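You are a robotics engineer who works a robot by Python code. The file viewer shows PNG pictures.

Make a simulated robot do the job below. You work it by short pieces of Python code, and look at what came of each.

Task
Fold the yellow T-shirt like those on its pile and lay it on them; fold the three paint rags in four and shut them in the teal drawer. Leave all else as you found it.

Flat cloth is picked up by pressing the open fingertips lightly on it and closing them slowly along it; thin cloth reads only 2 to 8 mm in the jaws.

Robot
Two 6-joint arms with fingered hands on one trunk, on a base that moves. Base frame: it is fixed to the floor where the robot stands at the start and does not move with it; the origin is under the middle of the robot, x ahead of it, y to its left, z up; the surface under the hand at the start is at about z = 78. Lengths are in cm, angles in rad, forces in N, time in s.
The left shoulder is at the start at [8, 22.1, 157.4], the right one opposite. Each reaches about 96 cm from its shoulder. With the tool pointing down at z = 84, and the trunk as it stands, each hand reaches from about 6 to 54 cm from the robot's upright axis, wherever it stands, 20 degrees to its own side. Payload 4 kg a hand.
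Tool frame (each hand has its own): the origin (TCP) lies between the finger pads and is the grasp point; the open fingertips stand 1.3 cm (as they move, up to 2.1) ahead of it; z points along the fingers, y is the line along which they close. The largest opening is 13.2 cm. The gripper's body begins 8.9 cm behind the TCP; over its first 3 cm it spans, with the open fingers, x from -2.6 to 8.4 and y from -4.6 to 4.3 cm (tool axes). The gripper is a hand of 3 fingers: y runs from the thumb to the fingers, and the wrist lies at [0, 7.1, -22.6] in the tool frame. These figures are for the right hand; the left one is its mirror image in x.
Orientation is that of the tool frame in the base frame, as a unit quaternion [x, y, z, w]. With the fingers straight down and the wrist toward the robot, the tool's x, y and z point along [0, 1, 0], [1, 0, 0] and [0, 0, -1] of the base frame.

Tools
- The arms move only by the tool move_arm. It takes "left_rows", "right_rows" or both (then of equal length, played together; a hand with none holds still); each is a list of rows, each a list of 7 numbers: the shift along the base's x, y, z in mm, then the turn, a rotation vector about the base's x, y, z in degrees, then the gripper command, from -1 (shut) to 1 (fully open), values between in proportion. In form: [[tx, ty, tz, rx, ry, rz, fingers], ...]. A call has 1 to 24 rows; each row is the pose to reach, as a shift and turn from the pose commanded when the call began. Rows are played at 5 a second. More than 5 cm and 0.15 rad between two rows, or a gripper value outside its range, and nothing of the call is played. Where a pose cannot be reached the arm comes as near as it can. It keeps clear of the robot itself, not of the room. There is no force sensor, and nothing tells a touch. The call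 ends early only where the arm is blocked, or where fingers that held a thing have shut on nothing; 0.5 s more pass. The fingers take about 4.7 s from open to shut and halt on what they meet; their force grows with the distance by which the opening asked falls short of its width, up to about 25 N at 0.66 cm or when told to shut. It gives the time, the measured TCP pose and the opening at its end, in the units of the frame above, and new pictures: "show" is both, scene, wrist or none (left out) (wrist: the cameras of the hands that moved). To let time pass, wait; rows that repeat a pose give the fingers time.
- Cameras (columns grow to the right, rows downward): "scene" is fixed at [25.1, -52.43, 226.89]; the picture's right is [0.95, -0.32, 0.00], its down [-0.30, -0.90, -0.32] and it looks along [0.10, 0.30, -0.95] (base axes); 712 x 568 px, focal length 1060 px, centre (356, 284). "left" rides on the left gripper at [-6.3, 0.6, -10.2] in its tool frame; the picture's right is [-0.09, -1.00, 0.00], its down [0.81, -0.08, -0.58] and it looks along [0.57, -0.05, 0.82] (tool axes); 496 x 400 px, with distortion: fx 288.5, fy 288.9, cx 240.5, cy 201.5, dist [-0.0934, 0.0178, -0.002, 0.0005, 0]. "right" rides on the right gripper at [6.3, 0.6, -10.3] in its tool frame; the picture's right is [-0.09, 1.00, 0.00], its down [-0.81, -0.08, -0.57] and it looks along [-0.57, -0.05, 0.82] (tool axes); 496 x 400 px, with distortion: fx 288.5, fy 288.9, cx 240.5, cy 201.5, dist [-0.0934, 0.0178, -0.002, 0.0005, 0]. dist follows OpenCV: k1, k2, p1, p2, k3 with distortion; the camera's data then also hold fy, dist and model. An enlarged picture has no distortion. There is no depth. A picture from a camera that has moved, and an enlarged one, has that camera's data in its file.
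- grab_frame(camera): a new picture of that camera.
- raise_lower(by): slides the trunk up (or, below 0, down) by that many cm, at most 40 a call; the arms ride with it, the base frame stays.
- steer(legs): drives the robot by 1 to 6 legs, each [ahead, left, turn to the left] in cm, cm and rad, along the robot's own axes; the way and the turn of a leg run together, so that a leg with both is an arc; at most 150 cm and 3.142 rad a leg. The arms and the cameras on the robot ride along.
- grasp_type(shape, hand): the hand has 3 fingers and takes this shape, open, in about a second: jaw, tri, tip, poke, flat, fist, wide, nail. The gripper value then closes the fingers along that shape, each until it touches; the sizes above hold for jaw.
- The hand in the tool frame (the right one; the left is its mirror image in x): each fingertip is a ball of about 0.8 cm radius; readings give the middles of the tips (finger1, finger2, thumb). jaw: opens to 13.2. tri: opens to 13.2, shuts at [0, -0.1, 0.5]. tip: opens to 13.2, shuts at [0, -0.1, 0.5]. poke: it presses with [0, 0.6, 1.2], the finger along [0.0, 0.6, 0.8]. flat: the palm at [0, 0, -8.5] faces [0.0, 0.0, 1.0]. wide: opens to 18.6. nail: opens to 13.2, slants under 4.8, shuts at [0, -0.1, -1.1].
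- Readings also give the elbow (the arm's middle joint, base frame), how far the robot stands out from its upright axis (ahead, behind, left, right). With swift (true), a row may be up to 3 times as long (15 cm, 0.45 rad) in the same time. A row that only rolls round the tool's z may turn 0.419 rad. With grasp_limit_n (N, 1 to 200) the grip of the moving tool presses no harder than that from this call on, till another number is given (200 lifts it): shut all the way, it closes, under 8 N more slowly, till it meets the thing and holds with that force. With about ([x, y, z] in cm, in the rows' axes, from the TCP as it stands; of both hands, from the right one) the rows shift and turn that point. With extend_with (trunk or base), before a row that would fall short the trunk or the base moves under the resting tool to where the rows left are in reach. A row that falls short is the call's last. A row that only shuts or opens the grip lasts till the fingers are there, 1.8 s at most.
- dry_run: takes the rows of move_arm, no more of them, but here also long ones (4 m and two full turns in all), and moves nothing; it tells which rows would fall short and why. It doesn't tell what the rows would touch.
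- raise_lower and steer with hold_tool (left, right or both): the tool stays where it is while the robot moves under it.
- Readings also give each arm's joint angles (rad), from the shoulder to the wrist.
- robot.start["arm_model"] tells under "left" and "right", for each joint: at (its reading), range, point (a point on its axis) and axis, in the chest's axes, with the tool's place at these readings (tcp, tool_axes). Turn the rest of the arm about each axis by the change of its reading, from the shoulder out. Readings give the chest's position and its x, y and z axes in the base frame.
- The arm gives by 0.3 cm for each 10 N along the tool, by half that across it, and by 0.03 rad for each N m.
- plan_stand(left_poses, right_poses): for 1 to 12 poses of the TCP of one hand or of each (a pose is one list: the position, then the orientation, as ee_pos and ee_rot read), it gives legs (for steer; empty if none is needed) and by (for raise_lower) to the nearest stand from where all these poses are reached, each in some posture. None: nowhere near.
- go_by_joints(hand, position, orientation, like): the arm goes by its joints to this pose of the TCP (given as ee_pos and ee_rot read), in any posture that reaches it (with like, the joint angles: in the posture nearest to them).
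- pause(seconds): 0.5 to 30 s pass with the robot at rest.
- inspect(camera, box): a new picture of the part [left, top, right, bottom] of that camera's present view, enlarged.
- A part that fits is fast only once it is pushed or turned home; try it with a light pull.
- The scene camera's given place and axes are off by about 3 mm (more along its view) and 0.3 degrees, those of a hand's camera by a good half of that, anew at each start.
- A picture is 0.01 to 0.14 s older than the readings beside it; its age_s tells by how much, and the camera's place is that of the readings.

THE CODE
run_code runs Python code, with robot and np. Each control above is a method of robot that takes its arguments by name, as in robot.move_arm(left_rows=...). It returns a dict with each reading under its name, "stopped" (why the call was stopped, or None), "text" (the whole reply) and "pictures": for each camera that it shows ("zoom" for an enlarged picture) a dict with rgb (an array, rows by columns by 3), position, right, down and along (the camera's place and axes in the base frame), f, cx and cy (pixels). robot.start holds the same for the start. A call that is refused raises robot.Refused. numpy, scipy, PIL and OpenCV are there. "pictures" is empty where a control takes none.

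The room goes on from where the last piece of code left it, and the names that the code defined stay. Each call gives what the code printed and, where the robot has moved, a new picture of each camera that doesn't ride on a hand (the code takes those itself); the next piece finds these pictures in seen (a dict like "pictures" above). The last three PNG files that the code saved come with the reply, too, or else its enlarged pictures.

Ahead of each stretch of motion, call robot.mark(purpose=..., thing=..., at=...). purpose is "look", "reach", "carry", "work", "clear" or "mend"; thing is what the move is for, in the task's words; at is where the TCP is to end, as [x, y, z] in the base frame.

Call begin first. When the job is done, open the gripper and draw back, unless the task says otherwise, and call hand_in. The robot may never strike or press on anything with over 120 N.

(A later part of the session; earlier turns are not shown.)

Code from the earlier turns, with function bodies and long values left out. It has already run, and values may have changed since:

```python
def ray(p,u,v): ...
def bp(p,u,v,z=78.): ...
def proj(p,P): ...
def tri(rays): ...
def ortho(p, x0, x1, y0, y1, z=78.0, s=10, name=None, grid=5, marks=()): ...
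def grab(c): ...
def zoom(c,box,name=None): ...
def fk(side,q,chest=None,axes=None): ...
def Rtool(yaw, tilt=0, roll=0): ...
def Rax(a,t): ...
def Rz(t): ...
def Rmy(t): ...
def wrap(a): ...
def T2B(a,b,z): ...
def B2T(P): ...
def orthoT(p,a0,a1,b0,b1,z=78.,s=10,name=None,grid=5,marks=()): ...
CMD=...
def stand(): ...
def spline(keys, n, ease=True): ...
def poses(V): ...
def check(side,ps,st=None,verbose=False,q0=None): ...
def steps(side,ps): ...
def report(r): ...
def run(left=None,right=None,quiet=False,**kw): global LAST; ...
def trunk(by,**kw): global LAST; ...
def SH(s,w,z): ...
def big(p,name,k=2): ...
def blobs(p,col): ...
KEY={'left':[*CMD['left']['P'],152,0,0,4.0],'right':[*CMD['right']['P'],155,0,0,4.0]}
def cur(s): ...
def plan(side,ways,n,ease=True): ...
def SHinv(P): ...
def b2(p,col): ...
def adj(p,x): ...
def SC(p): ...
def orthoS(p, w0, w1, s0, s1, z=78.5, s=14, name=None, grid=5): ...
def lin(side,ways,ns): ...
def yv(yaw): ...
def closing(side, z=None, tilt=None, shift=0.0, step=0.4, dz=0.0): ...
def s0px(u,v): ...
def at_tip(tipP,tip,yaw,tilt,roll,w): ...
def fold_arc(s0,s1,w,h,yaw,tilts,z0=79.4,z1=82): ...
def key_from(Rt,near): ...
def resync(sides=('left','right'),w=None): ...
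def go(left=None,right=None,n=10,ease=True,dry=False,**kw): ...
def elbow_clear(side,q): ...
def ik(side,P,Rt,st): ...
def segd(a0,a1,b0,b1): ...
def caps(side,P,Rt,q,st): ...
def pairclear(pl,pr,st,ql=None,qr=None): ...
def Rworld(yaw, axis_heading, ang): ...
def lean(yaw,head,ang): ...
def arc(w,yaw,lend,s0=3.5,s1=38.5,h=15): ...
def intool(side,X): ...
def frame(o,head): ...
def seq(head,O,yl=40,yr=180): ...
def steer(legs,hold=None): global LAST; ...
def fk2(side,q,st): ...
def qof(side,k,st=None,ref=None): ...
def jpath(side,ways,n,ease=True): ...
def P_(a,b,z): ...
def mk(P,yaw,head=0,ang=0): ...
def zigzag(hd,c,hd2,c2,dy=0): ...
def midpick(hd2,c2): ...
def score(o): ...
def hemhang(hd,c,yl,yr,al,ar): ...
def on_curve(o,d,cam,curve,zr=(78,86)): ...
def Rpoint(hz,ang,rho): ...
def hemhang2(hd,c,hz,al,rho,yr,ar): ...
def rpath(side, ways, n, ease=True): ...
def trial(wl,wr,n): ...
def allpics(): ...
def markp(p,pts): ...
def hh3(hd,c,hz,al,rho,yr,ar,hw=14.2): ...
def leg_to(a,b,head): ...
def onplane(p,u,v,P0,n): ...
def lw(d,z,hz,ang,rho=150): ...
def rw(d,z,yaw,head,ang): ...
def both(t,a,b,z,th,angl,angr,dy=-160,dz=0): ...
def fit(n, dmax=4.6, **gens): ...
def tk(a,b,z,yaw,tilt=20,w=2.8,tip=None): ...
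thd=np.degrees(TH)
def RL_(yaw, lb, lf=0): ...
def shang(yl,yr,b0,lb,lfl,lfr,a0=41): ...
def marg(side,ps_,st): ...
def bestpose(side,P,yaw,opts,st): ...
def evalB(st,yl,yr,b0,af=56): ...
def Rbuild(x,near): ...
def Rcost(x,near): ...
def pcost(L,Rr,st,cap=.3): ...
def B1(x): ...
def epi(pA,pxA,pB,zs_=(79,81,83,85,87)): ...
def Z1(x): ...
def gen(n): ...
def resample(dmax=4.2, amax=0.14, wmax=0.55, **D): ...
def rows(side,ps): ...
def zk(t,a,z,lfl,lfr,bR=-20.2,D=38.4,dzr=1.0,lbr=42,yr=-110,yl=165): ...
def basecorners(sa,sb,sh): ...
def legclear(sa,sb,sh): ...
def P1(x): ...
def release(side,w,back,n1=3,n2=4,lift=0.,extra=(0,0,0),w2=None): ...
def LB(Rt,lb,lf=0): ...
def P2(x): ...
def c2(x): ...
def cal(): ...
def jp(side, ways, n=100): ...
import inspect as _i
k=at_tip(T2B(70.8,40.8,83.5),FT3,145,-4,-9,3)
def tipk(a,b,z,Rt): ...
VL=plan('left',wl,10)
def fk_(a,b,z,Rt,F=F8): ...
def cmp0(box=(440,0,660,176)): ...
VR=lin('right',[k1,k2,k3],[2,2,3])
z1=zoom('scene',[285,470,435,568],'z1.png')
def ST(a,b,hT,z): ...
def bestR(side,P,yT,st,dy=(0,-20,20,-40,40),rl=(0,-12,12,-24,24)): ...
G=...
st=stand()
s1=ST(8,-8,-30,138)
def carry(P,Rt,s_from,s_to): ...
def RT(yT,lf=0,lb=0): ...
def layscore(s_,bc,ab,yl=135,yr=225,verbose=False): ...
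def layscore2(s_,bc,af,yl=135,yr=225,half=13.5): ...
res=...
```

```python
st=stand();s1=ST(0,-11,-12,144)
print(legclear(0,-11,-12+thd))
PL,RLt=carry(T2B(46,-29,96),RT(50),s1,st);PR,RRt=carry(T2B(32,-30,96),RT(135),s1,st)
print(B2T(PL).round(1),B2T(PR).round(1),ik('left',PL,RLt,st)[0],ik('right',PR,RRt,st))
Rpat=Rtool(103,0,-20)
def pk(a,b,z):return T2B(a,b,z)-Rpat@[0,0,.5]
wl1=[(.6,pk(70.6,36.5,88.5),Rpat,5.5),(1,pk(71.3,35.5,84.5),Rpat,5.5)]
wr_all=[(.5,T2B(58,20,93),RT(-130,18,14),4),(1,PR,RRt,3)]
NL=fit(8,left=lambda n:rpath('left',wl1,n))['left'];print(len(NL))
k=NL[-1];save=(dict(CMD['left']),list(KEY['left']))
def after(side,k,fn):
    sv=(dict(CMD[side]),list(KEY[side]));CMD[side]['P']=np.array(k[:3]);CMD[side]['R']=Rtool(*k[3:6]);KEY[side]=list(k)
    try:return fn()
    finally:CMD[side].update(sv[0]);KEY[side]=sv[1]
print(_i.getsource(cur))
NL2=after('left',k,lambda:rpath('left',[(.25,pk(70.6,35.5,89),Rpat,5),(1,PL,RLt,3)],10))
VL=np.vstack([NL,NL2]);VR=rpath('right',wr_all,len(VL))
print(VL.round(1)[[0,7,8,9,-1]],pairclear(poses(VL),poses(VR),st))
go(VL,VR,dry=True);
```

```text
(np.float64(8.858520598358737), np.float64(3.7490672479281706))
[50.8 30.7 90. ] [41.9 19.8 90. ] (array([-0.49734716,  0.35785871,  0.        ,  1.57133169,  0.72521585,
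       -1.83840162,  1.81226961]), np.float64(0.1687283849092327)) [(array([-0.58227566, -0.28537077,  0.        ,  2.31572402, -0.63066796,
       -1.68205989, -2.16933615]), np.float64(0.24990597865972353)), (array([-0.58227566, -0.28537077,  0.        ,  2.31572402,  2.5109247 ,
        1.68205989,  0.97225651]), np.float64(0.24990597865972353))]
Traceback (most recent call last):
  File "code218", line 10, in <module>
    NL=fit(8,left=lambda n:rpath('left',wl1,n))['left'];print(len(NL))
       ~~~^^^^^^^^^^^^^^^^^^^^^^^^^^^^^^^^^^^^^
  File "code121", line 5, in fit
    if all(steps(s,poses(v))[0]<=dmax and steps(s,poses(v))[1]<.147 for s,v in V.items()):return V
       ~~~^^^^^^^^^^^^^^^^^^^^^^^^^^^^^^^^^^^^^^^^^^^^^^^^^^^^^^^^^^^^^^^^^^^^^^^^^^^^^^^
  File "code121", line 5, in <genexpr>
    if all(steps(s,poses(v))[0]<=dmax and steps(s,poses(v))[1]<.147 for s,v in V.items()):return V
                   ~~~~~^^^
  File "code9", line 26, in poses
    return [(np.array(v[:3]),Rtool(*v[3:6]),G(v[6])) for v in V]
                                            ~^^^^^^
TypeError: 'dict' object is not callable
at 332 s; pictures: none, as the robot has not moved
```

```python
import linecache,types
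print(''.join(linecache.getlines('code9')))
used={}
def names(co):
    s=set(co.co_names)
    for c in co.co_consts:
        if isinstance(c,types.CodeType):s|=names(c)
    return s
for n_,f_ in list(globals().items()):
    if isinstance(f_,types.FunctionType) and f_.__code__.co_filename.startswith('code'):
        for x in names(f_.__code__):
            if x in globals() and not callable(globals()[x]) and not isinstance(globals()[x],types.ModuleType):used.setdefault(x,[]).append(n_)
print({k:v[:4] for k,v in used.items()})
```

```text
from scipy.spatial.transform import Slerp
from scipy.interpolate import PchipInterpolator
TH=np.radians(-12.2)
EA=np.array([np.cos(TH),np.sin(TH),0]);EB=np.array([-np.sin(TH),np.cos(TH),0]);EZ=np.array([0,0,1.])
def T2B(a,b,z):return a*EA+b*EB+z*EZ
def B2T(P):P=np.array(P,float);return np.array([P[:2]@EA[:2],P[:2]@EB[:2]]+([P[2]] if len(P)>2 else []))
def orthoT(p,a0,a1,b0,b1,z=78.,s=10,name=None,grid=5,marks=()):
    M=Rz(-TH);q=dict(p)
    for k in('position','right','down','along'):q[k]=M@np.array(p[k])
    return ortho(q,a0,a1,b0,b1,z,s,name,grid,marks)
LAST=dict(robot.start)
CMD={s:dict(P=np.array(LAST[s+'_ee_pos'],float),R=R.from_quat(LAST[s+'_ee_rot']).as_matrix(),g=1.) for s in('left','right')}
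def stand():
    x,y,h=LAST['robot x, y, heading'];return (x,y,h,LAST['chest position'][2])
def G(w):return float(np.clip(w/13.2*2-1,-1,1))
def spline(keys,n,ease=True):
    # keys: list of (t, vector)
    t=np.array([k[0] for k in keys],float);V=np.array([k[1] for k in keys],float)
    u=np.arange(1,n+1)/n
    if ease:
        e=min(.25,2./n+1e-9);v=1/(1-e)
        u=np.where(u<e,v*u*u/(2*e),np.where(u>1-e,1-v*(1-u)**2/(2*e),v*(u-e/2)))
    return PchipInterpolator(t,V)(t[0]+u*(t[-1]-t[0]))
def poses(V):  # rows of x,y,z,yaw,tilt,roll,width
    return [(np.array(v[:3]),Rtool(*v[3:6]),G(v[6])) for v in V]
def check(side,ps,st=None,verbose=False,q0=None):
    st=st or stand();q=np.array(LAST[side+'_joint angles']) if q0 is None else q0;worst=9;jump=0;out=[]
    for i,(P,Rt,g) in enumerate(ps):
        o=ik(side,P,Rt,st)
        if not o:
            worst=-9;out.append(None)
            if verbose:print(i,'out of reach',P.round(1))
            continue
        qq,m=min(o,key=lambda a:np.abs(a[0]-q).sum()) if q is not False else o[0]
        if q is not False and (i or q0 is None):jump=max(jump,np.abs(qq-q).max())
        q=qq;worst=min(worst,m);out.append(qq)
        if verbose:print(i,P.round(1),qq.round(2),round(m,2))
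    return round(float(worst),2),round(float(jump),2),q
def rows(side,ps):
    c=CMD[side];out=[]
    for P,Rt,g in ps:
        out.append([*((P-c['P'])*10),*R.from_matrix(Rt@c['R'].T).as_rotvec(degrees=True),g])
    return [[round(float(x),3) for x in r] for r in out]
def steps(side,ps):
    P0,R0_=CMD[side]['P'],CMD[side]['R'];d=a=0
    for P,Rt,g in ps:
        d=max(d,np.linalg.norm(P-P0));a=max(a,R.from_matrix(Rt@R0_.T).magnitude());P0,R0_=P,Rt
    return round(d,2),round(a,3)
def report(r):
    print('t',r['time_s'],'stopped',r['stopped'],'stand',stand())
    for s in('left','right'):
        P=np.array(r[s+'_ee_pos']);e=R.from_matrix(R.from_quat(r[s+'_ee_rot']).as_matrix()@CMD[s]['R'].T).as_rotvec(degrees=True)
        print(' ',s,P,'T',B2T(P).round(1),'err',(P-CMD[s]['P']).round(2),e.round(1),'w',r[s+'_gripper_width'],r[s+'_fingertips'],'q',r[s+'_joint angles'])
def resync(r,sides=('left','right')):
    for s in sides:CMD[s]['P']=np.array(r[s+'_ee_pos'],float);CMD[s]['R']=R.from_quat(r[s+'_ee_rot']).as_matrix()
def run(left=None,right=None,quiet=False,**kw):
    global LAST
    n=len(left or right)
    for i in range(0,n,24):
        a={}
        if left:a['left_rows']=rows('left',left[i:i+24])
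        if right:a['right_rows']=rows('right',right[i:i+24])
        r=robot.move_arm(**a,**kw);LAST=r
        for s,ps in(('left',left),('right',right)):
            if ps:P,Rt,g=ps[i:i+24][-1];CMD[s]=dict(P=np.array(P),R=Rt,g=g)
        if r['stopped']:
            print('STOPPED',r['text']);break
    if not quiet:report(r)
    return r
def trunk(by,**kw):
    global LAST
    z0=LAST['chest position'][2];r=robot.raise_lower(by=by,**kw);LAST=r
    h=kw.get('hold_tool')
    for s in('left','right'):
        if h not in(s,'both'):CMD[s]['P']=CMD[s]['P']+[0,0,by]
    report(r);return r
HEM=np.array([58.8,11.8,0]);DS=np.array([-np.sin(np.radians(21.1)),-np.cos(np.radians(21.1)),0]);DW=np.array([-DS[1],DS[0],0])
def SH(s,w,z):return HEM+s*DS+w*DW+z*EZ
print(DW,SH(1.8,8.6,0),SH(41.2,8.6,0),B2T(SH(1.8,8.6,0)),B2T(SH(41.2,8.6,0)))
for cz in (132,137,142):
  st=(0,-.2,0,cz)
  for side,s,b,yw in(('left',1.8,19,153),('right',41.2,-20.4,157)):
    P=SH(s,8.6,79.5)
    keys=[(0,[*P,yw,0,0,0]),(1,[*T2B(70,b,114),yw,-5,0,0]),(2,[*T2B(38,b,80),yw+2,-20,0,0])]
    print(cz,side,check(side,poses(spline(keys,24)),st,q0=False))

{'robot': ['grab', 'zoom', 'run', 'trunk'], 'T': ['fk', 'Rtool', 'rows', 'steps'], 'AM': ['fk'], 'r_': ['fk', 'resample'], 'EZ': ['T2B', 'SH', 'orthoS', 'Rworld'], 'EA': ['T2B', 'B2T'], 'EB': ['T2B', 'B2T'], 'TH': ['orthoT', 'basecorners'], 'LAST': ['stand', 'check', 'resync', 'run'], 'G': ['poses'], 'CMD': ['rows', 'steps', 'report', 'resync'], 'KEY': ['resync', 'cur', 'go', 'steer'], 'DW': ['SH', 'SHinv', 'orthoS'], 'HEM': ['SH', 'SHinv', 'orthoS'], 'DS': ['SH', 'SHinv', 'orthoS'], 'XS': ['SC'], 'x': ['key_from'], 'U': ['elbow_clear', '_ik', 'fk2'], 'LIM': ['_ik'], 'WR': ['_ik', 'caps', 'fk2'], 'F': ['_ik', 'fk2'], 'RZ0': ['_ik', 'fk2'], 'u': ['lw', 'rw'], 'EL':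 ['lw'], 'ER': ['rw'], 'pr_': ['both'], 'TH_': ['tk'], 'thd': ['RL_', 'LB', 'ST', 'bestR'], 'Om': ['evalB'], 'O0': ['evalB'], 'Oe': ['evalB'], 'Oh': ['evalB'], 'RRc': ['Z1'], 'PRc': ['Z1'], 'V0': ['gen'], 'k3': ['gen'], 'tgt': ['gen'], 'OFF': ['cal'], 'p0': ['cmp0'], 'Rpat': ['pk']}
at 332 s; pictures: none, as the robot has not moved
```

```python
def G(w):return float(np.clip(w/13.2*2-1,-1,1))
def mq(side,P,Rt,s_):
    o=ik(side,P,Rt,s_);return (round(float(o[0][1]),2),o[0][0].round(1).tolist()) if o else (-9,None)
for s_ in(ST(0,-11,-12,144),ST(0,-11,-12,150),ST(-4,-11,-12,144)):
  print(s_)
  for nm,P_ in(('red',(33.5,-31,79.3)),('redup',(33,-30,92)),('blue',(50.3,-31.6,79.3))):
    print(nm,[(y,[mq('right',T2B(*P_),RT(y,lf),s_)[0] for lf in(0,15)]) for y in(-30,-45,-70,-90,-120)])
  for af in(32,48):
    for a,z in[(af+33,111),(af+15,102),(af-3,92),(af+14,80)]:
        print('  ',af,a,z,'R',[(y,[mq('right',T2B(a,-19.5,z),RT(y,lf),s_)[0] for lf in(10,25,40)]) for y in(-45,0,30)],'L',[(y,[mq('left',T2B(a,7.5,z),RT(y,lf),s_)[0] for lf in(10,25,40)]) for y in(90,135)])
```

```text
(np.float64(-2.324572761009275), np.float64(-10.751574837147055), np.float64(-0.4223696789826277), 144)
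red [(-30, [-0.14, 0.09]), (-45, [-0.04, 0.18]), (-70, [0.17, 0.3]), (-90, [0.37, 0.25]), (-120, [0.3, 0.23])]
redup [(-30, [-0.46, -0.25]), (-45, [-0.34, -0.13]), (-70, [-0.1, 0.11]), (-90, [0.11, 0.26]), (-120, [0.31, 0.26])]
blue [(-30, [0.02, 0.15]), (-45, [0.09, 0.23]), (-70, [0.27, 0.42]), (-90, [0.45, 0.61]), (-120, [0.76, 0.66])]
   32 65 111 R [(-45, [-0.18, -0.09, 0.08]), (0, [-0.43, -0.35, -0.19]), (30, [-0.42, -0.34, -0.18])] L [(90, [-0.05, 0.11, 0.32]), (135, [0.32, 0.43, 0.36])]
   32 47 102 R [(-45, [-0.25, -0.09, 0.16]), (0, [-0.6, -0.42, -0.18]), (30, [-0.62, -0.45, -0.22])] L [(90, [-0.03, 0.17, -0.05]), (135, [0.16, 0.01, -0.18])]
   32 29 92 R [(-45, [-0.0, 0.28, 0.26]), (0, [-0.39, -0.14, 0.16]), (30, [-0.49, -0.27, -0.03])] L [(90, [-0.38, -0.38, 0.09]), (135, [-0.38, -0.26, -0.38])]
   32 46 80 R [(-45, [0.25, 0.47, 0.5]), (0, [-0.01, 0.19, 0.46]), (30, [-0.03, 0.15, 0.38])] L [(90, [0.31, 0.08, -0.1]), (135, [0.1, -0.06, -0.14])]
   48 81 111 R [(-45, [-9, -9, 0.43]), (0, [-9, -9, 0.23]), (30, [-9, -9, 0.19])] L [(90, [0.22, 0.33, 0.5]), (135, [0.58, 0.76, 0.89])]
   48 63 102 R [(-45, [-0.06, 0.06, 0.25]), (0, [-0.29, -0.2, -0.02]), (30, [-0.29, -0.19, -0.02])] L [(90, [0.08, 0.27, 0.5]), (135, [0.52, 0.51, 0.48])]
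   48 45 92 R [(-45, [-0.04, 0.16, 0.45]), (0, [-0.36, -0.16, 0.11]), (30, [-0.39, -0.2, 0.04])] L [(90, [0.19, 0.02, -0.2]), (135, [0.06, -0.12, -0.24])]
   48 62 80 R [(-45, [-9, 0.54, 0.77]), (0, [-9, 0.35, 0.6]), (30, [-9, 0.3, 0.57])] L [(90, [0.54, 0.72, 0.61]), (135, [0.83, 0.6, 0.46])]
(np.float64(-2.324572761009275), np.float64(-10.751574837147055), np.float64(-0.4223696789826277), 150)
red [(-30, [0.03, 0.25]), (-45, [0.12, 0.33]), (-70, [0.31, 0.33]), (-90, [0.42, 0.27]), (-120, [0.33, 0.24])]
redup [(-30, [-0.3, -0.08]), (-45, [-0.2, 0.02]), (-70, [0.03, 0.25]), (-90, [0.24, 0.25]), (-120, [0.3, 0.26])]
blue [(-30, [0.14, 0.34]), (-45, [0.28, 0.41]), (-70, [0.45, 0.57]), (-90, [0.61, 0.75]), (-120, [0.81, 0.73])]
   32 65 111 R [(-45, [-0.08, 0.03, 0.21]), (0, [-0.29, -0.22, -0.06]), (30, [-0.29, -0.21, -0.05])] L [(90, [0.05, 0.22, 0.45]), (135, [0.46, 0.51, 0.47])]
   32 47 102 R [(-45, [-0.13, 0.06, 0.33]), (0, [-0.44, -0.26, -0.0]), (30, [-0.47, -0.29, -0.05])] L [(90, [0.1, 0.15, -0.11]), (135, [0.2, -0.06, -0.19])]
   32 29 92 R [(-45, [0.15, 0.44, 0.43]), (0, [-0.22, 0.04, 0.34]), (30, [-0.31, -0.09, 0.14])] L [(90, [-0.38, -0.38, 0.13]), (135, [-0.38, -0.23, -0.38])]
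   32 46 80 R [(-45, [0.42, 0.63, 0.53]), (0, [0.2, 0.38, 0.57]), (30, [0.17, 0.33, 0.55])] L [(90, [0.37, 0.15, 0.0]), (135, [0.16, 0.01, -0.06])]
   48 81 111 R [(-45, [-9, -9, 0.36]), (0, [-9, -9, -9]), (30, [-9, -9, -9])] L [(90, [0.32, 0.43, 0.61]), (135, [0.7, 0.85, 0.99])]
   48 63 102 R [(-45, [0.07, 0.19, 0.4]), (0, [-0.12, -0.05, 0.14]), (30, [-0.12, -0.05, 0.13])] L [(90, [0.2, 0.39, 0.63]), (135, [0.66, 0.63, 0.42])]
   48 45 92 R [(-45, [0.1, 0.32, 0.47]), (0, [-0.19, 0.01, 0.28]), (30, [-0.22, -0.03, 0.21])] L [(90, [0.26, 0.0, -0.18]), (135, [0.04, -0.12, -0.22])]
   48 62 80 R [(-45, [-9, -9, 0.43]), (0, [-9, -9, 0.31]), (30, [-9, -9, 0.19])] L [(90, [0.69, 0.86, 0.72]), (135, [0.9, 0.7, 0.6])]
(np.float64(-6.234236338153659), np.float64(-9.906275651325501), np.float64(-0.4223696789826277), 144)
red [(-30, [-0.12, 0.08]), (-45, [-0.03, 0.17]), (-70, [0.17, 0.38]), (-90, [0.38, 0.33]), (-120, [0.4, 0.27])]
redup [(-30, [-0.45, -0.25]), (-45, [-0.33, -0.14]), (-70, [-0.1, 0.1]), (-90, [0.11, 0.33]), (-120, [0.41, 0.28])]
blue [(-30, [0.16, 0.2]), (-45, [0.2, 0.28]), (-70, [0.33, 0.45]), (-90, [0.5, 0.64]), (-120, [0.79, 0.82])]
   32 65 111 R [(-45, [-0.07, -0.01, 0.14]), (0, [-0.23, -0.25, -0.11]), (30, [-0.22, -0.23, -0.1])] L [(90, [-0.0, 0.15, 0.36]), (135, [0.38, 0.56, 0.48])]
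   32 47 102 R [(-45, [-0.22, -0.06, 0.17]), (0, [-0.54, -0.38, -0.15]), (30, [-0.56, -0.4, -0.18])] L [(90, [-0.01, 0.2, 0.15]), (135, [0.26, 0.19, -0.05])]
   32 29 92 R [(-45, [-0.03, 0.22, 0.32]), (0, [-0.4, -0.16, 0.13]), (30, [-0.48, -0.26, -0.01])] L [(90, [-0.24, -0.38, -0.38]), (135, [-0.36, -0.38, -0.17])]
   32 46 80 R [(-45, [0.28, 0.48, 0.58]), (0, [0.05, 0.22, 0.47]), (30, [0.03, 0.19, 0.41])] L [(90, [0.47, 0.25, 0.07]), (135, [0.27, 0.08, -0.02])]
   48 81 111 R [(-45, [-9, -9, -9]), (0, [-9, -9, -9]), (30, [-9, -9, -9])] L [(90, [0.34, 0.41, 0.56]), (135, [0.68, 0.8, 0.99])]
   48 63 102 R [(-45, [0.04, 0.12, 0.3]), (0, [-0.11, -0.1, 0.05]), (30, [-0.11, -0.1, 0.06])] L [(90, [0.13, 0.3, 0.53]), (135, [0.56, 0.63, 0.58])]
   48 45 92 R [(-45, [-0.02, 0.17, 0.44]), (0, [-0.32, -0.13, 0.12]), (30, [-0.34, -0.16, 0.07])] L [(90, [0.2, 0.2, -0.04]), (135, [0.24, 0.0, -0.13])]
   48 62 80 R [(-45, [-9, 0.13, 0.54]), (0, [-9, -9, 0.42]), (30, [-9, -9, 0.34])] L [(90, [0.58, 0.75, 0.81]), (135, [0.99, 0.8, 0.65])]
at 332 s; pictures: none, as the robot has not moved
```

```python
st=stand();s1=ST(-3,-11,-12,148)
PL,RLt=carry(T2B(47,-27,99),RT(80,0),s1,st);PR,RRt=carry(T2B(30,-29,98),RT(-105,20),s1,st)
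print(B2T(PL).round(1),B2T(PR).round(1),mq('left',PL,RLt,st),mq('right',PR,RRt,st))
def after(side,k,fn):
    sv=(dict(CMD[side]),list(KEY[side]));CMD[side]['P']=np.array(k[:3]);CMD[side]['R']=Rtool(*k[3:6]);KEY[side]=list(k)
    try:return fn()
    finally:CMD[side].update(sv[0]);KEY[side]=sv[1]
wl1=[(.6,pk(70.6,36.5,88.8),Rpat,5.5),(1,pk(71.3,35.5,84.5),Rpat,5.5)]
wr_all=[(.5,T2B(52,17,92),RT(-70,22,18),4),(1,PR,RRt,3)]
NL=fit(8,left=lambda n:rpath('left',wl1,n))['left'];print(len(NL))
NL2=after('left',NL[-1],lambda:rpath('left',[(.3,pk(70.2,35.5,89.5),Rpat,5),(1,PL,RLt,3)],8))
VL=np.vstack([NL,NL2]);VR=rpath('right',wr_all,len(VL))
print(np.array([[*B2T(v[:3]),*v[3:]] for v in VL]).round(1),pairclear(poses(VL),poses(VR),st))
go(VL,VR,dry=True);
```

```text
[52. 35. 89.] [41.8 21.3 88. ] (0.44, [-0.4, 0.3, 0.0, 1.6, 0.6, -1.6, 2.1]) (0.24, [-0.1, -0.5, 0.0, 2.3, 0.7, -1.4, 1.7])
12
[[ 6.440e+01  4.170e+01  9.480e+01  1.459e+02 -1.940e+01 -6.000e+00
   5.000e+00]
 [ 6.560e+01  4.070e+01  9.410e+01  1.399e+02 -1.760e+01 -8.700e+00
   5.100e+00]
 [ 6.700e+01  3.950e+01  9.320e+01  1.320e+02 -1.470e+01 -1.190e+01
   5.200e+00]
 [ 6.820e+01  3.850e+01  9.220e+01  1.245e+02 -1.140e+01 -1.470e+01
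   5.300e+00]
 [ 6.920e+01  3.760e+01  9.130e+01  1.171e+02 -7.900e+00 -1.690e+01
   5.400e+00]
 [ 7.000e+01  3.690e+01  9.030e+01  1.100e+02 -4.000e+00 -1.870e+01
   5.500e+00]
 [ 7.040e+01  3.640e+01  8.930e+01  1.030e+02 -0.000e+00 -2.000e+01
   5.500e+00]
 [ 7.070e+01  3.610e+01  8.820e+01  1.030e+02 -0.000e+00 -2.000e+01
   5.500e+00]
 [ 7.090e+01  3.570e+01  8.720e+01  1.030e+02 -0.000e+00 -2.000e+01
   5.500e+00]
 [ 7.110e+01  3.550e+01  8.610e+01  1.030e+02 -0.000e+00 -2.000e+01
   5.500e+00]
 [ 7.110e+01  3.540e+01  8.530e+01  1.030e+02 -0.000e+00 -2.000e+01
   5.500e+00]
 [ 7.110e+01  3.540e+01  8.500e+01  1.030e+02 -0.000e+00 -2.000e+01
   5.500e+00]
 [ 7.110e+01  3.540e+01  8.590e+01  1.030e+02 -0.000e+00 -2.000e+01
   5.400e+00]
 [ 7.070e+01  3.540e+01  8.860e+01  1.030e+02 -0.000e+00 -2.000e+01
   5.200e+00]
 [ 6.980e+01  3.540e+01  9.000e+01  1.035e+02 -1.000e-01 -1.910e+01
   4.900e+00]
 [ 6.760e+01  3.540e+01  8.990e+01  1.063e+02 -4.000e-01 -1.430e+01
   4.500e+00]
 [ 6.370e+01  3.530e+01  8.980e+01  1.090e+02 -5.000e-01 -9.500e+00
   4.100e+00]
 [ 5.840e+01  3.520e+01  8.950e+01  1.118e+02 -4.000e-01 -4.800e+00
   3.600e+00]
 [ 5.370e+01  3.500e+01  8.920e+01  1.138e+02 -1.000e-01 -1.200e+00
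   3.200e+00]
 [ 5.200e+01  3.500e+01  8.900e+01  1.145e+02 -0.000e+00 -0.000e+00
   3.000e+00]] ((9.1, 19, 'body', 'cam'), 0.44, 0.05)
left margin,jump (0.44, 0.18) step [5.27, 0.142]
right margin,jump (0.05, 0.1) step [3.27, 0.045]
ok
at 332 s; pictures: scene
```

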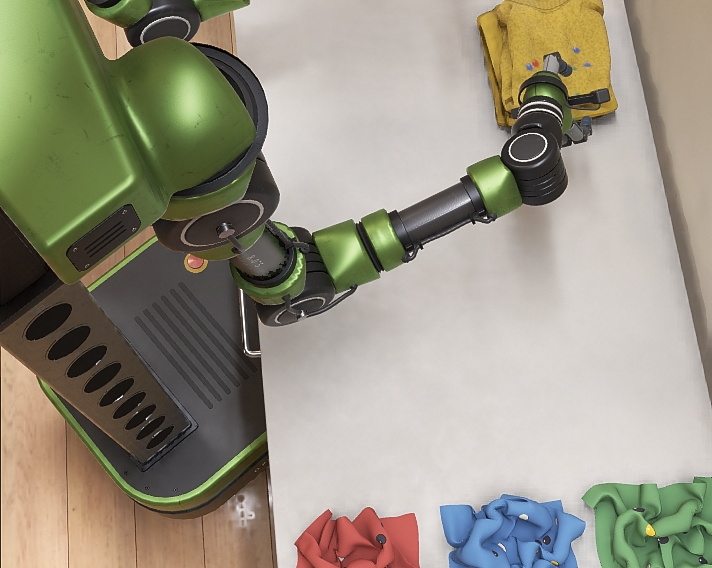

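```python
wr_all=[(.5,T2B(55,19,91),RT(-72,24,10),4),(1,PR,RRt,3)]
NL2=after('left',NL[-1],lambda:rpath('left',[(.3,pk(70.0,35.5,89.5),Rpat,5),(1,PL,RLt,3)],10))
VL=np.vstack([NL,NL2]);VR=rpath('right',wr_all,len(VL))
robot.mark(purpose='work',thing='yellow T-shirt (pat it flat)',at=[float(x) for x in NL[-1][:3]])
r=go(VL,VR)
pl=grab('left');big(pl,'l.png');zs=zoom('scene',[440,0,660,176],'zs.png')
```

```text
left margin,jump (0.44, 0.14) step [4.2, 0.142]
right margin,jump (0.17, 0.07) step [2.3, 0.047]
t 337.8 stopped None stand (8.0, 8.08, 0.393, 137.99)
  left [58.2  23.17 88.85] T [52.  34.9 88.8] err [-0.06 -0.05 -0.14] [-0.3  0.3 -0.3] w 2.99 [[-1.19, 2.32, 0.53], [1.26, 2.3, 0.49], [-0.02, -2.39, 0.37]] q [-0.431, 0.3, 0.0, 1.621, 0.616, -1.567, 2.149]
  right [45.37 11.92 87.94] T [41.8 21.2 87.9] err [-0.02 -0.02 -0.05] [-0.2  0.1 -0. ] w 3.17 [[1.22, 2.23, 0.62], [-1.17, 2.39, 0.51], [-0.01, -2.5, 0.42]] q [-0.141, -0.475, 0.0, 2.323, 0.717, -1.393, 1.676]
at 338 s; pictures: scene, l.png, zs.png
```

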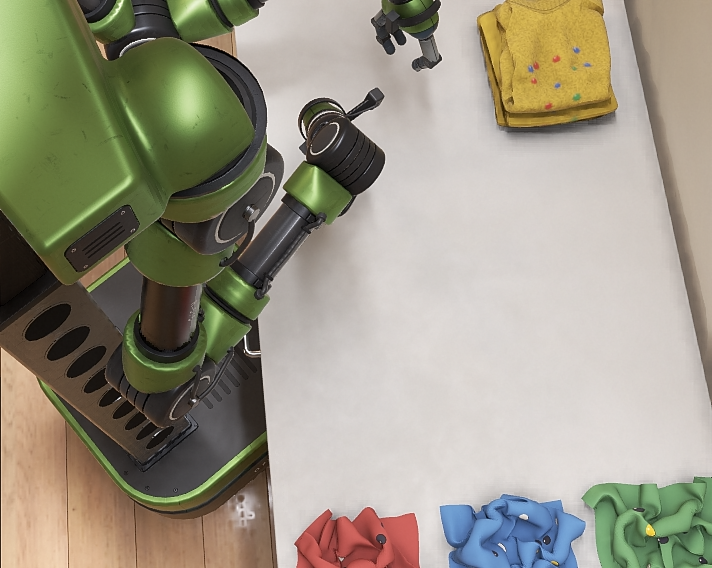

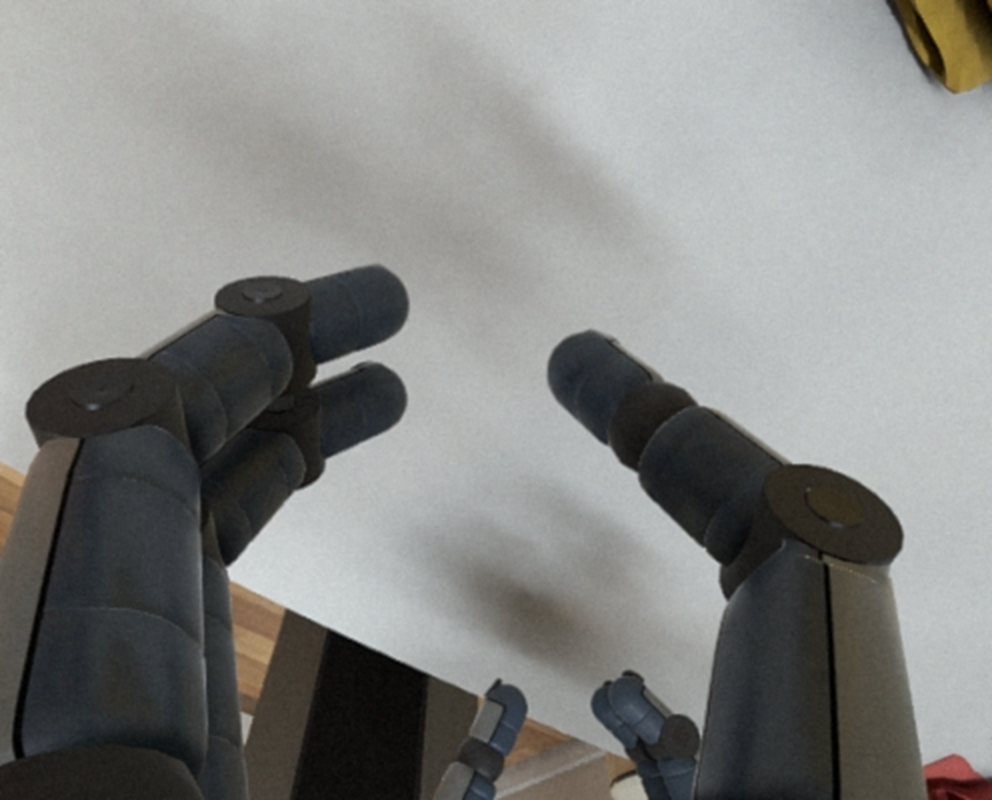

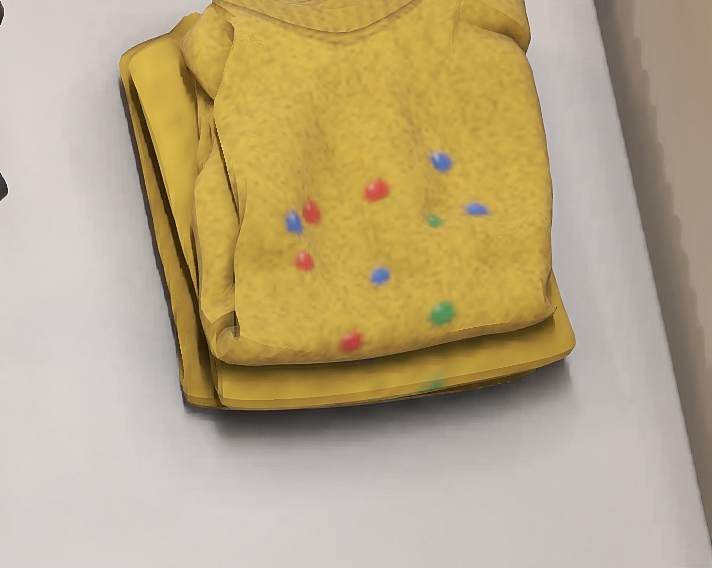

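```python
lg=leg_to(-3,-11,-12+thd);print(lg,legclear(-3,-11,-12+thd),legclear(1.5,-1,0))
robot.mark(purpose='reach',thing='red paint rag',at=[float(x) for x in T2B(30,-29,98)])
r=trunk(10);r=steer([lg]);cal()
pl=grab('left');big(pl,'l.png');pr=grab('right');big(pr,'r.png')
```

```text
[-13.355060160576034, -18.90979279205339, -0.8153696789826277] (np.float64(11.045152088261993), np.float64(0.7490672479281706)) (np.float64(21.06123824322821), np.float64(5.297332433346721))
t 339.4 stopped None stand (8.0, 8.08, 0.393, 148.01)
  left [58.21 23.2  98.75] T [52.  35.  98.8] err [-0.05 -0.02 -0.24] [-0.3  0.4 -0.3] w 2.99 [[-1.19, 2.32, 0.53], [1.26, 2.3, 0.49], [-0.02, -2.39, 0.37]] q [-0.429, 0.3, 0.0, 1.618, 0.618, -1.566, 2.145]
  right [45.38 11.88 97.85] T [41.8 21.2 97.8] err [-0.01 -0.06 -0.14] [-0.2  0.2 -0. ] w 3.17 [[1.22, 2.23, 0.62], [-1.17, 2.39, 0.51], [-0.01, -2.5, 0.42]] q [-0.14, -0.475, 0.0, 2.32, 0.719, -1.393, 1.674]
t 342.4 stopped None stand (-4.86, -10.34, -0.405, 147.99)
  left [ 40.63 -35.37  98.86] T [ 47.2 -26.   98.9] err [-0.44  0.39 -0.13] [ 0.1  0.5 -0.2] w 3.01 [[-1.19, 2.32, 0.53], [1.26, 2.3, 0.49], [-0.02, -2.39, 0.37]] q [-0.429, 0.3, 0.0, 1.621, 0.618, -1.567, 2.147]
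  right [ 23.53 -34.1   97.94] T [ 30.2 -28.4  97.9] err [-0.48  0.32 -0.05] [-0.   0.2 -0.1] w 3.17 [[1.22, 2.23, 0.62], [-1.17, 2.39, 0.51], [-0.01, -2.5, 0.42]] q [-0.14, -0.476, 0.0, 2.323, 0.717, -1.395, 1.674]
at 342 s; pictures: scene, l.png, r.png
```

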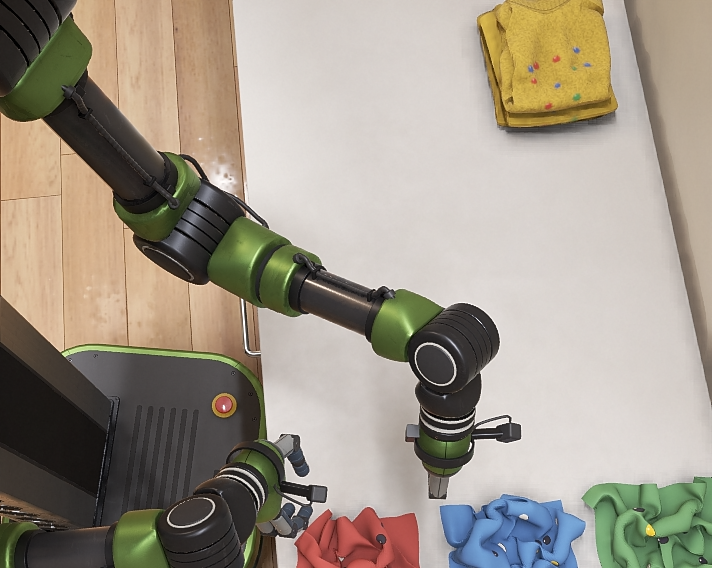

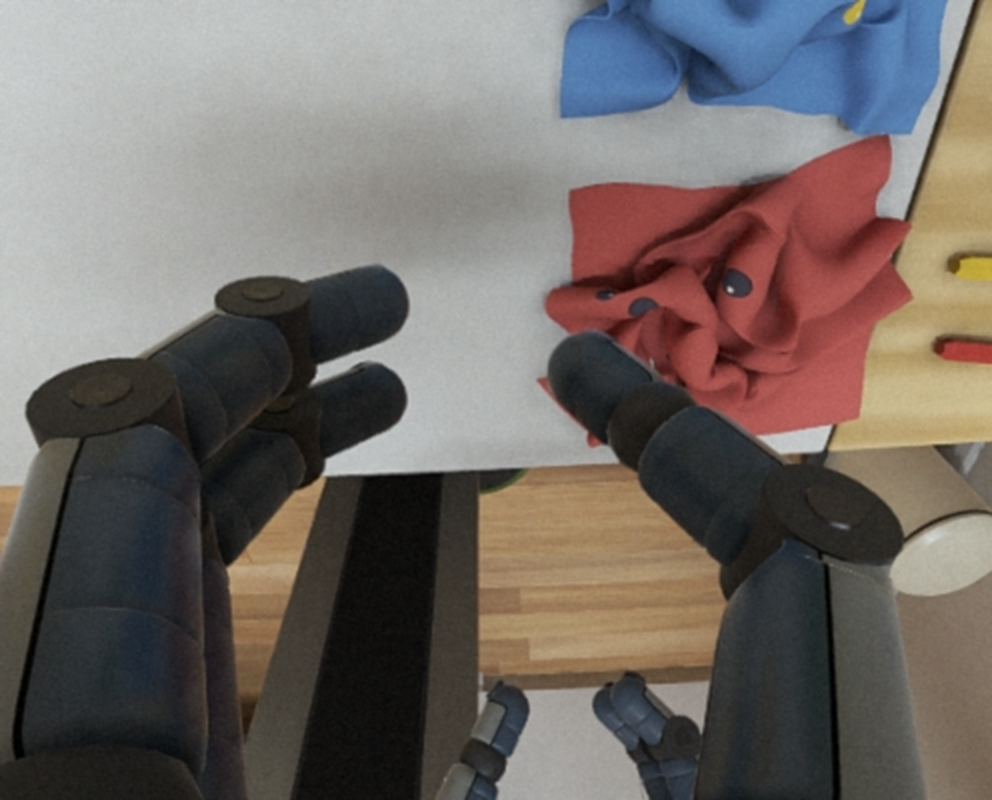

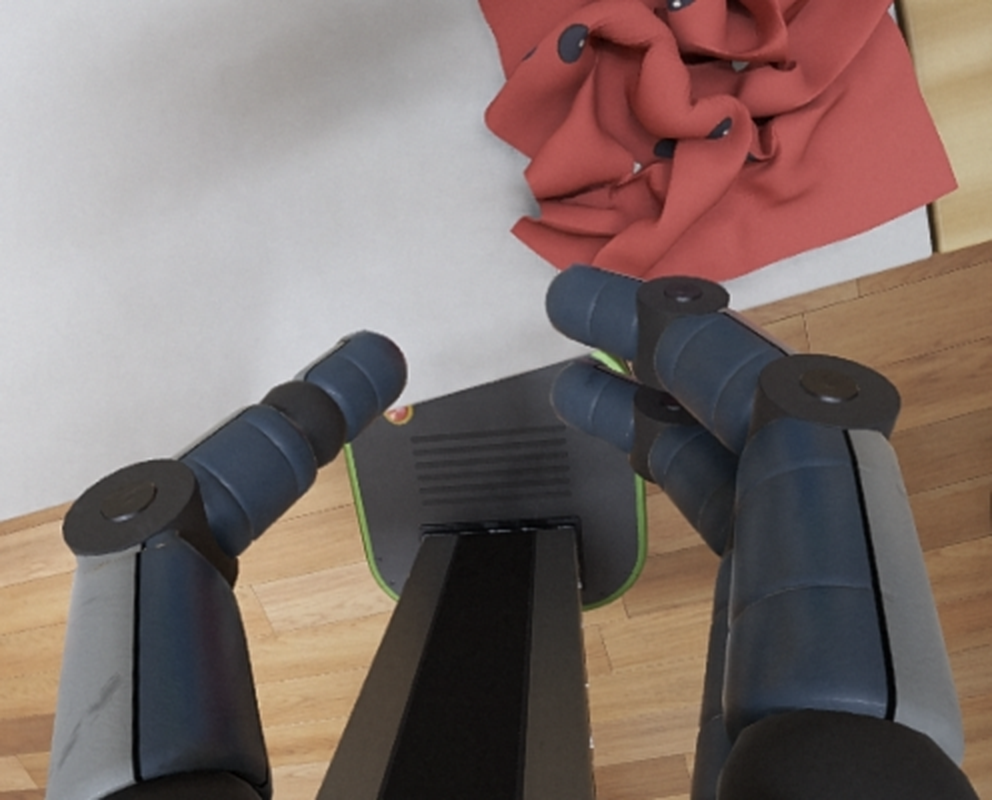

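```python
zr=zoom('right',[230,40,380,160],'zr.png');zl=zoom('left',[255,50,475,230],'zl.png');zs=zoom('scene',[290,495,370,568],'zs.png')
```

```text
at 342 s; pictures: zr.png, zl.png, zs.png
```

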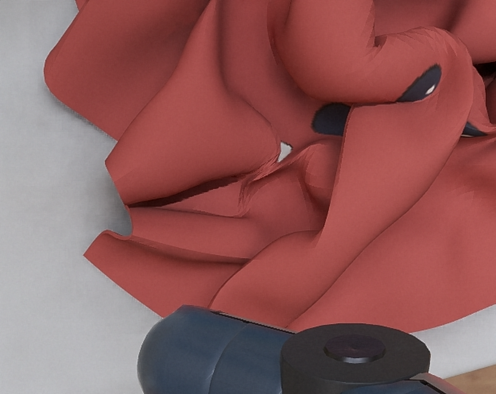

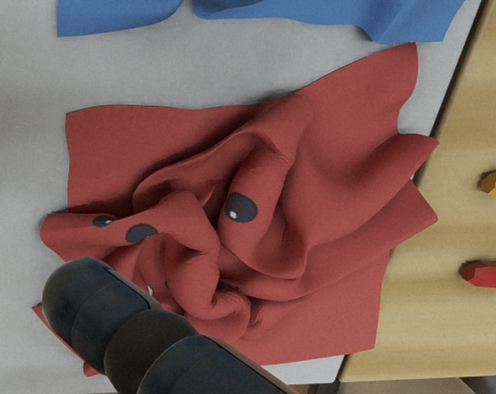

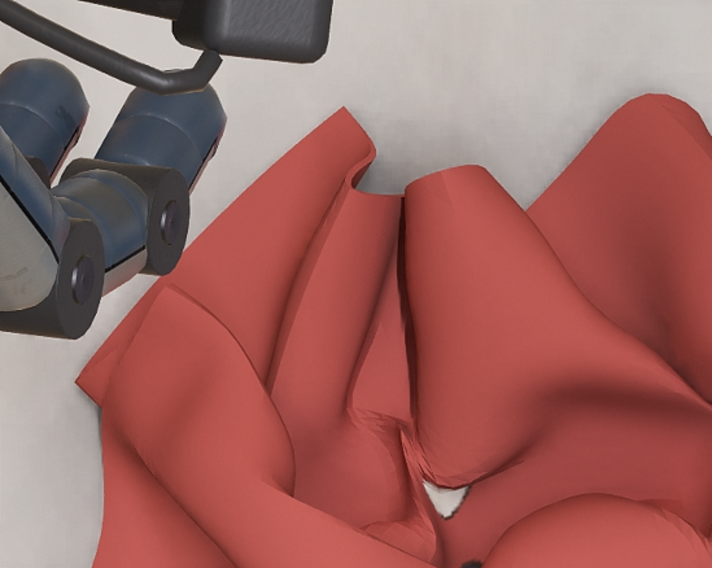

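```python
S_=SC(zs);S1=SC(z1)
for nm,rs in[('NL corner',[(S_,344,106),(zr,84,256),(zl,33,307)]),('NL S top',[(S_,375,155),(zr,104,231)]),('NL S low',[(S_,352,186),(zr,128,237)]),('NL S 3',[(S_,403,196),(zr,127,206)]),('arch',[(S_,480,166),(zr,105,163)]),('FL corner',[(S1,613,307),(zl,66,113)]),('NR corner',[(zl,375,348),(pr,957/2,187/2)]),('loop',[(S_,655,94),(zr,45,75),(zl,41,232)]),('Z tip',[(S_,76,382),(zl,86,375)])]:
    X,e=tri([ray(*q) for q in rs]);print(nm,B2T(X).round(1),np.round(e,2))
print('FR',B2T(bp(zl,415,43,78.3)).round(1),B2T(bp(zl,415,43,80)).round(1))
for px in[(110,105),(150,106),(200,110),(70,160),(69,205),(135,190),(180,158)]:print(px,B2T(bp(zl,*px,78.3)).round(1))
print('near edge', [B2T(bp(S_,*px,z)).round(1) for px in[(250,185),(165,285)] for z in(78.5,80.5)])
epi(S_,(250,187),zr,(78.5,79.5,80.5,81.5))
```

```text
NL corner [ 33.3 -28.7  78.2] [0.22 0.21 0.02]
NL S top [ 33.9 -29.3  74.6] [0.08 0.08]
NL S low [ 33.4 -30.1  77.3] [0.14 0.14]
NL S 3 [ 34.3 -30.3  77.2] [0.1 0.1]
arch [ 35.8 -30.   77.8] [0.07 0.07]
FL corner [ 45.1 -30.5  78.4] [0.12 0.12]
NR corner [ 28.6 -50.9  78.3] [0.2 0.2]
loop [ 38.8 -29.1  78.8] [0.21 0.15 0.07]
Z tip [ 28.2 -32.6  78.8] [0.48 0.48]
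FR [ 47.2 -47.   78.3] [ 47.5 -45.9  80. ]
(110, 105) [ 45.3 -32.7  78.3]
(150, 106) [ 45.1 -34.7  78.3]
(200, 110) [ 44.7 -37.2  78.3]
(70, 160) [ 42.6 -30.7  78.3]
(69, 205) [ 40.  -30.7  78.3]
(135, 190) [ 40.7 -34.3  78.3]
(180, 158) [ 42.3 -36.6  78.3]
near edge [array([ 31.7, -29.9,  78.5]), array([ 31.8, -30.2,  80.5]), array([ 30.1, -31.5,  78.5]), array([ 30.2, -31.7,  80.5])]
   z 78.5 [ 31.7 -30.   78.5] [135. 283.]
   z 79.5 [ 31.8 -30.1  79.5] [138. 282.]
   z 80.5 [ 31.8 -30.2  80.5] [141. 281.]
   z 81.5 [ 31.8 -30.3  81.5] [144. 280.]
at 342 s; pictures: none, as the robot has not moved
```

```python
st=stand()
RLg=RT(90,0);RRg=RT(-90,0)
for nm,s,P_,Rt in(('L','left',(43.8,-32.6,79.2),RLg),('R','right',(45.6,-44.9,79.2),RRg)):print(nm,mq(s,T2B(*P_),Rt,st),mq(s,T2B(P_[0],P_[1],87),Rt,st))
print(pairclear([(T2B(43.8,-32.6,79.2),RLg,0)],[(T2B(45.6,-44.9,79.2),RRg,0)],st))
wl=[(1,T2B(44.5,-30.5,86),RLg,2.4)];wr=[(.5,T2B(37,-42,94),RT(-97,10),2.7),(1,T2B(45.6,-45.5,86),RRg,2.4)]
V=fit(9,left=lambda n:rpath('left',wl,n),right=lambda n:rpath('right',wr,n));print(len(V['left']),pairclear(poses(V['left']),poses(V['right']),st))
go(V['left'],V['right'],dry=True);
```

```text
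L (0.66, [-0.6, 0.3, 0.0, 1.0, 0.6, -0.9, 2.1]) (0.77, [-0.6, 0.3, 0.0, 1.3, 0.5, -1.1, 2.2])
R (0.39, [0.2, 0.3, 0.0, 1.0, 0.6, -1.6, 1.1]) (0.18, [0.2, 0.3, 0.0, 1.3, 0.7, -1.8, 1.3])
((1.3, 0, 'f2', 'f2'), 0.66, 0.39)
10 ((3.7, 9, 'f2', 'f2'), 0.45, 0.13)
left margin,jump (0.45, 0.06) step [1.74, 0.02]
right margin,jump (0.13, 0.18) step [4.35, 0.053]
ok
at 342 s; pictures: scene
```

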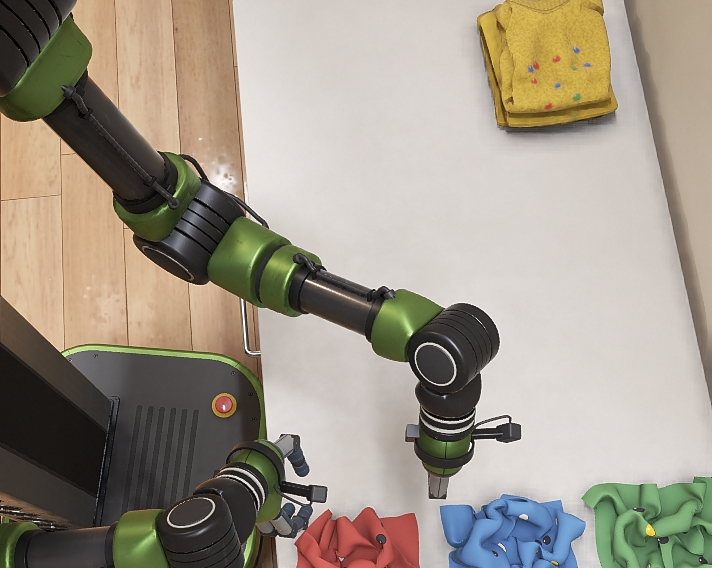

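```python
RLg=RT(78,0)
wl=[(1,T2B(44.3,-31.0,86),RLg,2.2)];wr=[(.5,T2B(37,-42,93),RT(-98,12),2.6),(1,T2B(45.6,-45.5,86),RRg,2.2)]
V=fit(9,left=lambda n:rpath('left',wl,n),right=lambda n:rpath('right',wr,n))
robot.mark(purpose='reach',thing='red paint rag (two far corners)',at=[float(x) for x in T2B(45.6,-45.3,79.2)])
r=go(V['left'],V['right'])
pl=grab('left');big(pl,'l.png');pr=grab('right');big(pr,'r.png')
```

```text
left margin,jump (0.45, 0.06) step [1.76, 0.007]
right margin,jump (0.16, 0.17) step [4.42, 0.063]
t 345.9 stopped None stand (-4.86, -10.34, -0.405, 147.99)
  left [ 36.77 -39.6   86.05] T [ 44.3 -30.9  86. ] err [0.02 0.06 0.05] [ 0.2  0.4 -0.4] w 2.16 [[-1.24, 1.89, 0.56], [1.16, 1.95, 0.55], [-0.07, -1.98, 0.36]] q [-0.545, 0.314, 0.0, 1.227, 0.637, -1.225, 1.97]
  right [ 34.99 -54.09  85.97] T [ 45.6 -45.5  86. ] err [ 0.04  0.02 -0.03] [-0.2  0.3 -0.2] w 2.22 [[1.18, 1.92, 0.54], [-1.25, 1.86, 0.46], [0.01, -2.05, 0.41]] q [0.194, 0.283, 0.0, 1.272, 0.654, -1.801, 1.26]
at 346 s; pictures: scene, l.png, r.png
```

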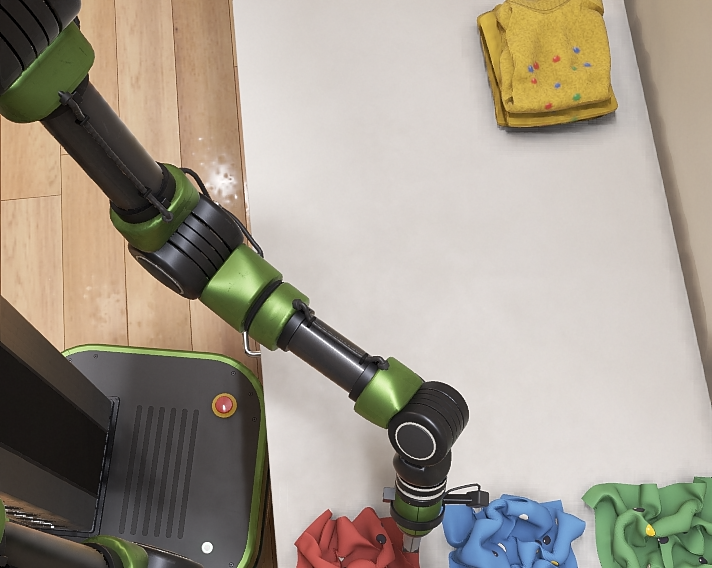

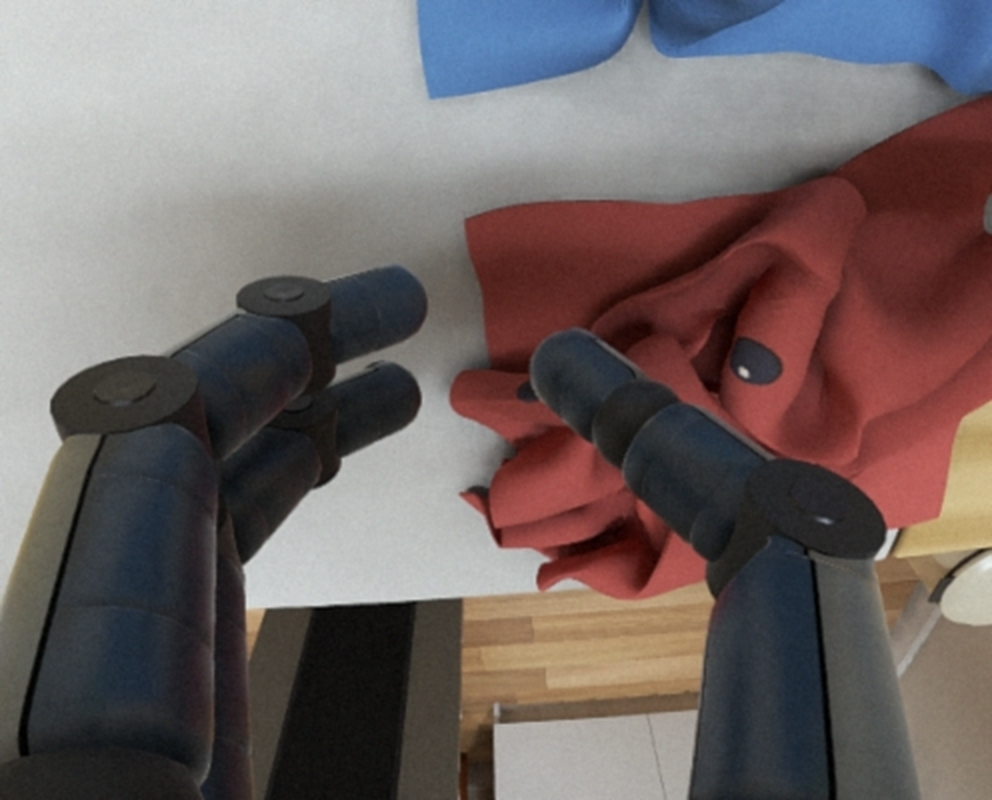

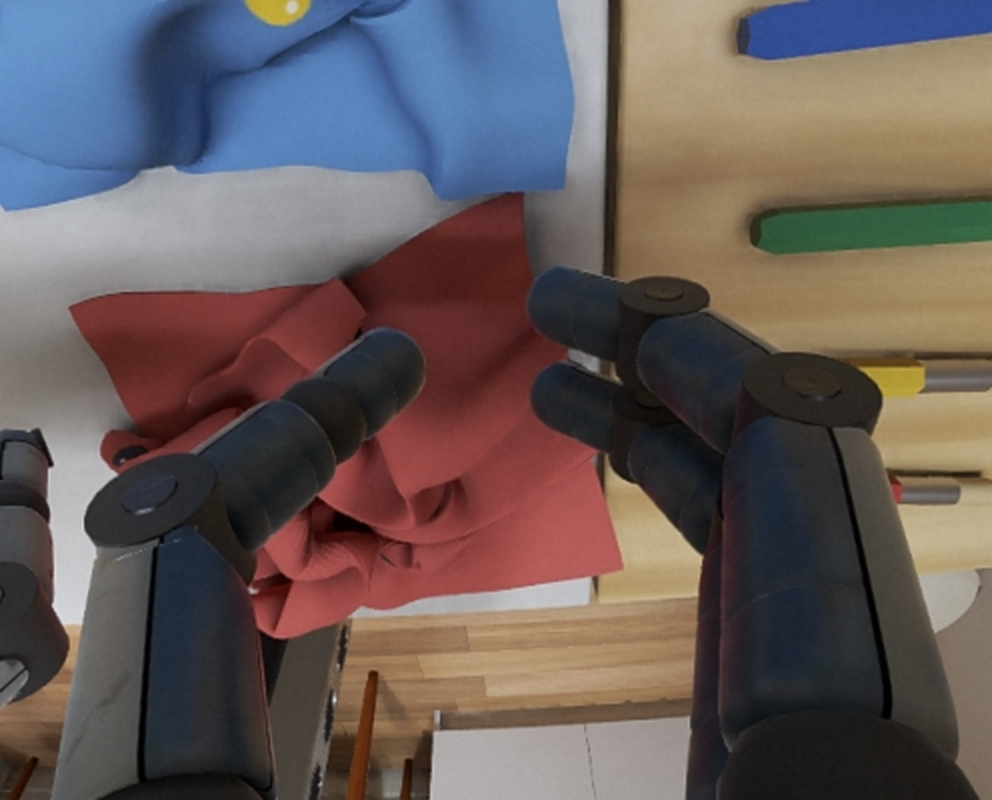

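```python
zr=zoom('right',[160,60,310,190],'zr.png')
for nm,rs in[('FL',[(pl,466/2,218/2),(pr,69/2,306/2),(zl,66,113)]),('FR',[(pr,523/2,193/2),(zl,415,43)]),('blue NR',[(pr,563/2,188/2),(zl,443,40)]),('blue bump',[(pr,440/2,198/2),(zl,377,43)]),('blue NL',[(pl,430/2,98/2),(pr,5/2,210/2),(zl,57,37)]),('Z',[(pr,338/2,278/2),(pl,830/2,178/2)]),('side dip',[(pr,537/2,285/2),(zl,399,130)])]:
    X,e=tri([ray(*q) for q in rs]);print(nm,B2T(X).round(1),np.round(e,2))
for px in[(480,205),(420,238),(350,278),(527,250),(537,285),(606,200),(606,400)]:print(px,[B2T(bp(pr,px[0]/2,px[1]/2,z)).round(1) for z in(78.3,79.3)])
```

```text
FL [ 44.9 -30.5  77.8] [0.06 0.11 0.05]
FR [ 47.1 -47.   78.4] [0.08 0.08]
blue NR [ 47.2 -48.2  78.5] [0.08 0.08]
blue bump [ 47.4 -44.6  79.4] [0.06 0.06]
blue NL [ 48.5 -30.   77.9] [0.09 0.12 0.04]
Z [ 45.4 -41.2  79.6] [0.06 0.06]
side dip [ 43.5 -47.4  78.5] [0.44 0.44]
(480, 205) [array([ 46.8, -45.7,  78.3]), array([ 47.1, -45.7,  79.3])]
(420, 238) [array([ 45.9, -43.7,  78.3]), array([ 46.2, -43.8,  79.3])]
(350, 278) [array([ 44.8, -41.2,  78.3]), array([ 45.2, -41.4,  79.3])]
(527, 250) [array([ 45.2, -47. ,  78.3]), array([ 45.6, -47. ,  79.3])]
(537, 285) [array([ 43.9, -47.3,  78.3]), array([ 44.4, -47.2,  79.3])]
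(606, 200) [array([ 46.6, -49.5,  78.3]), array([ 46.9, -49.3,  79.3])]
(606, 400) [array([ 39. , -49.7,  78.3]), array([ 39.8, -49.5,  79.3])]
at 346 s; pictures: zr.png
```

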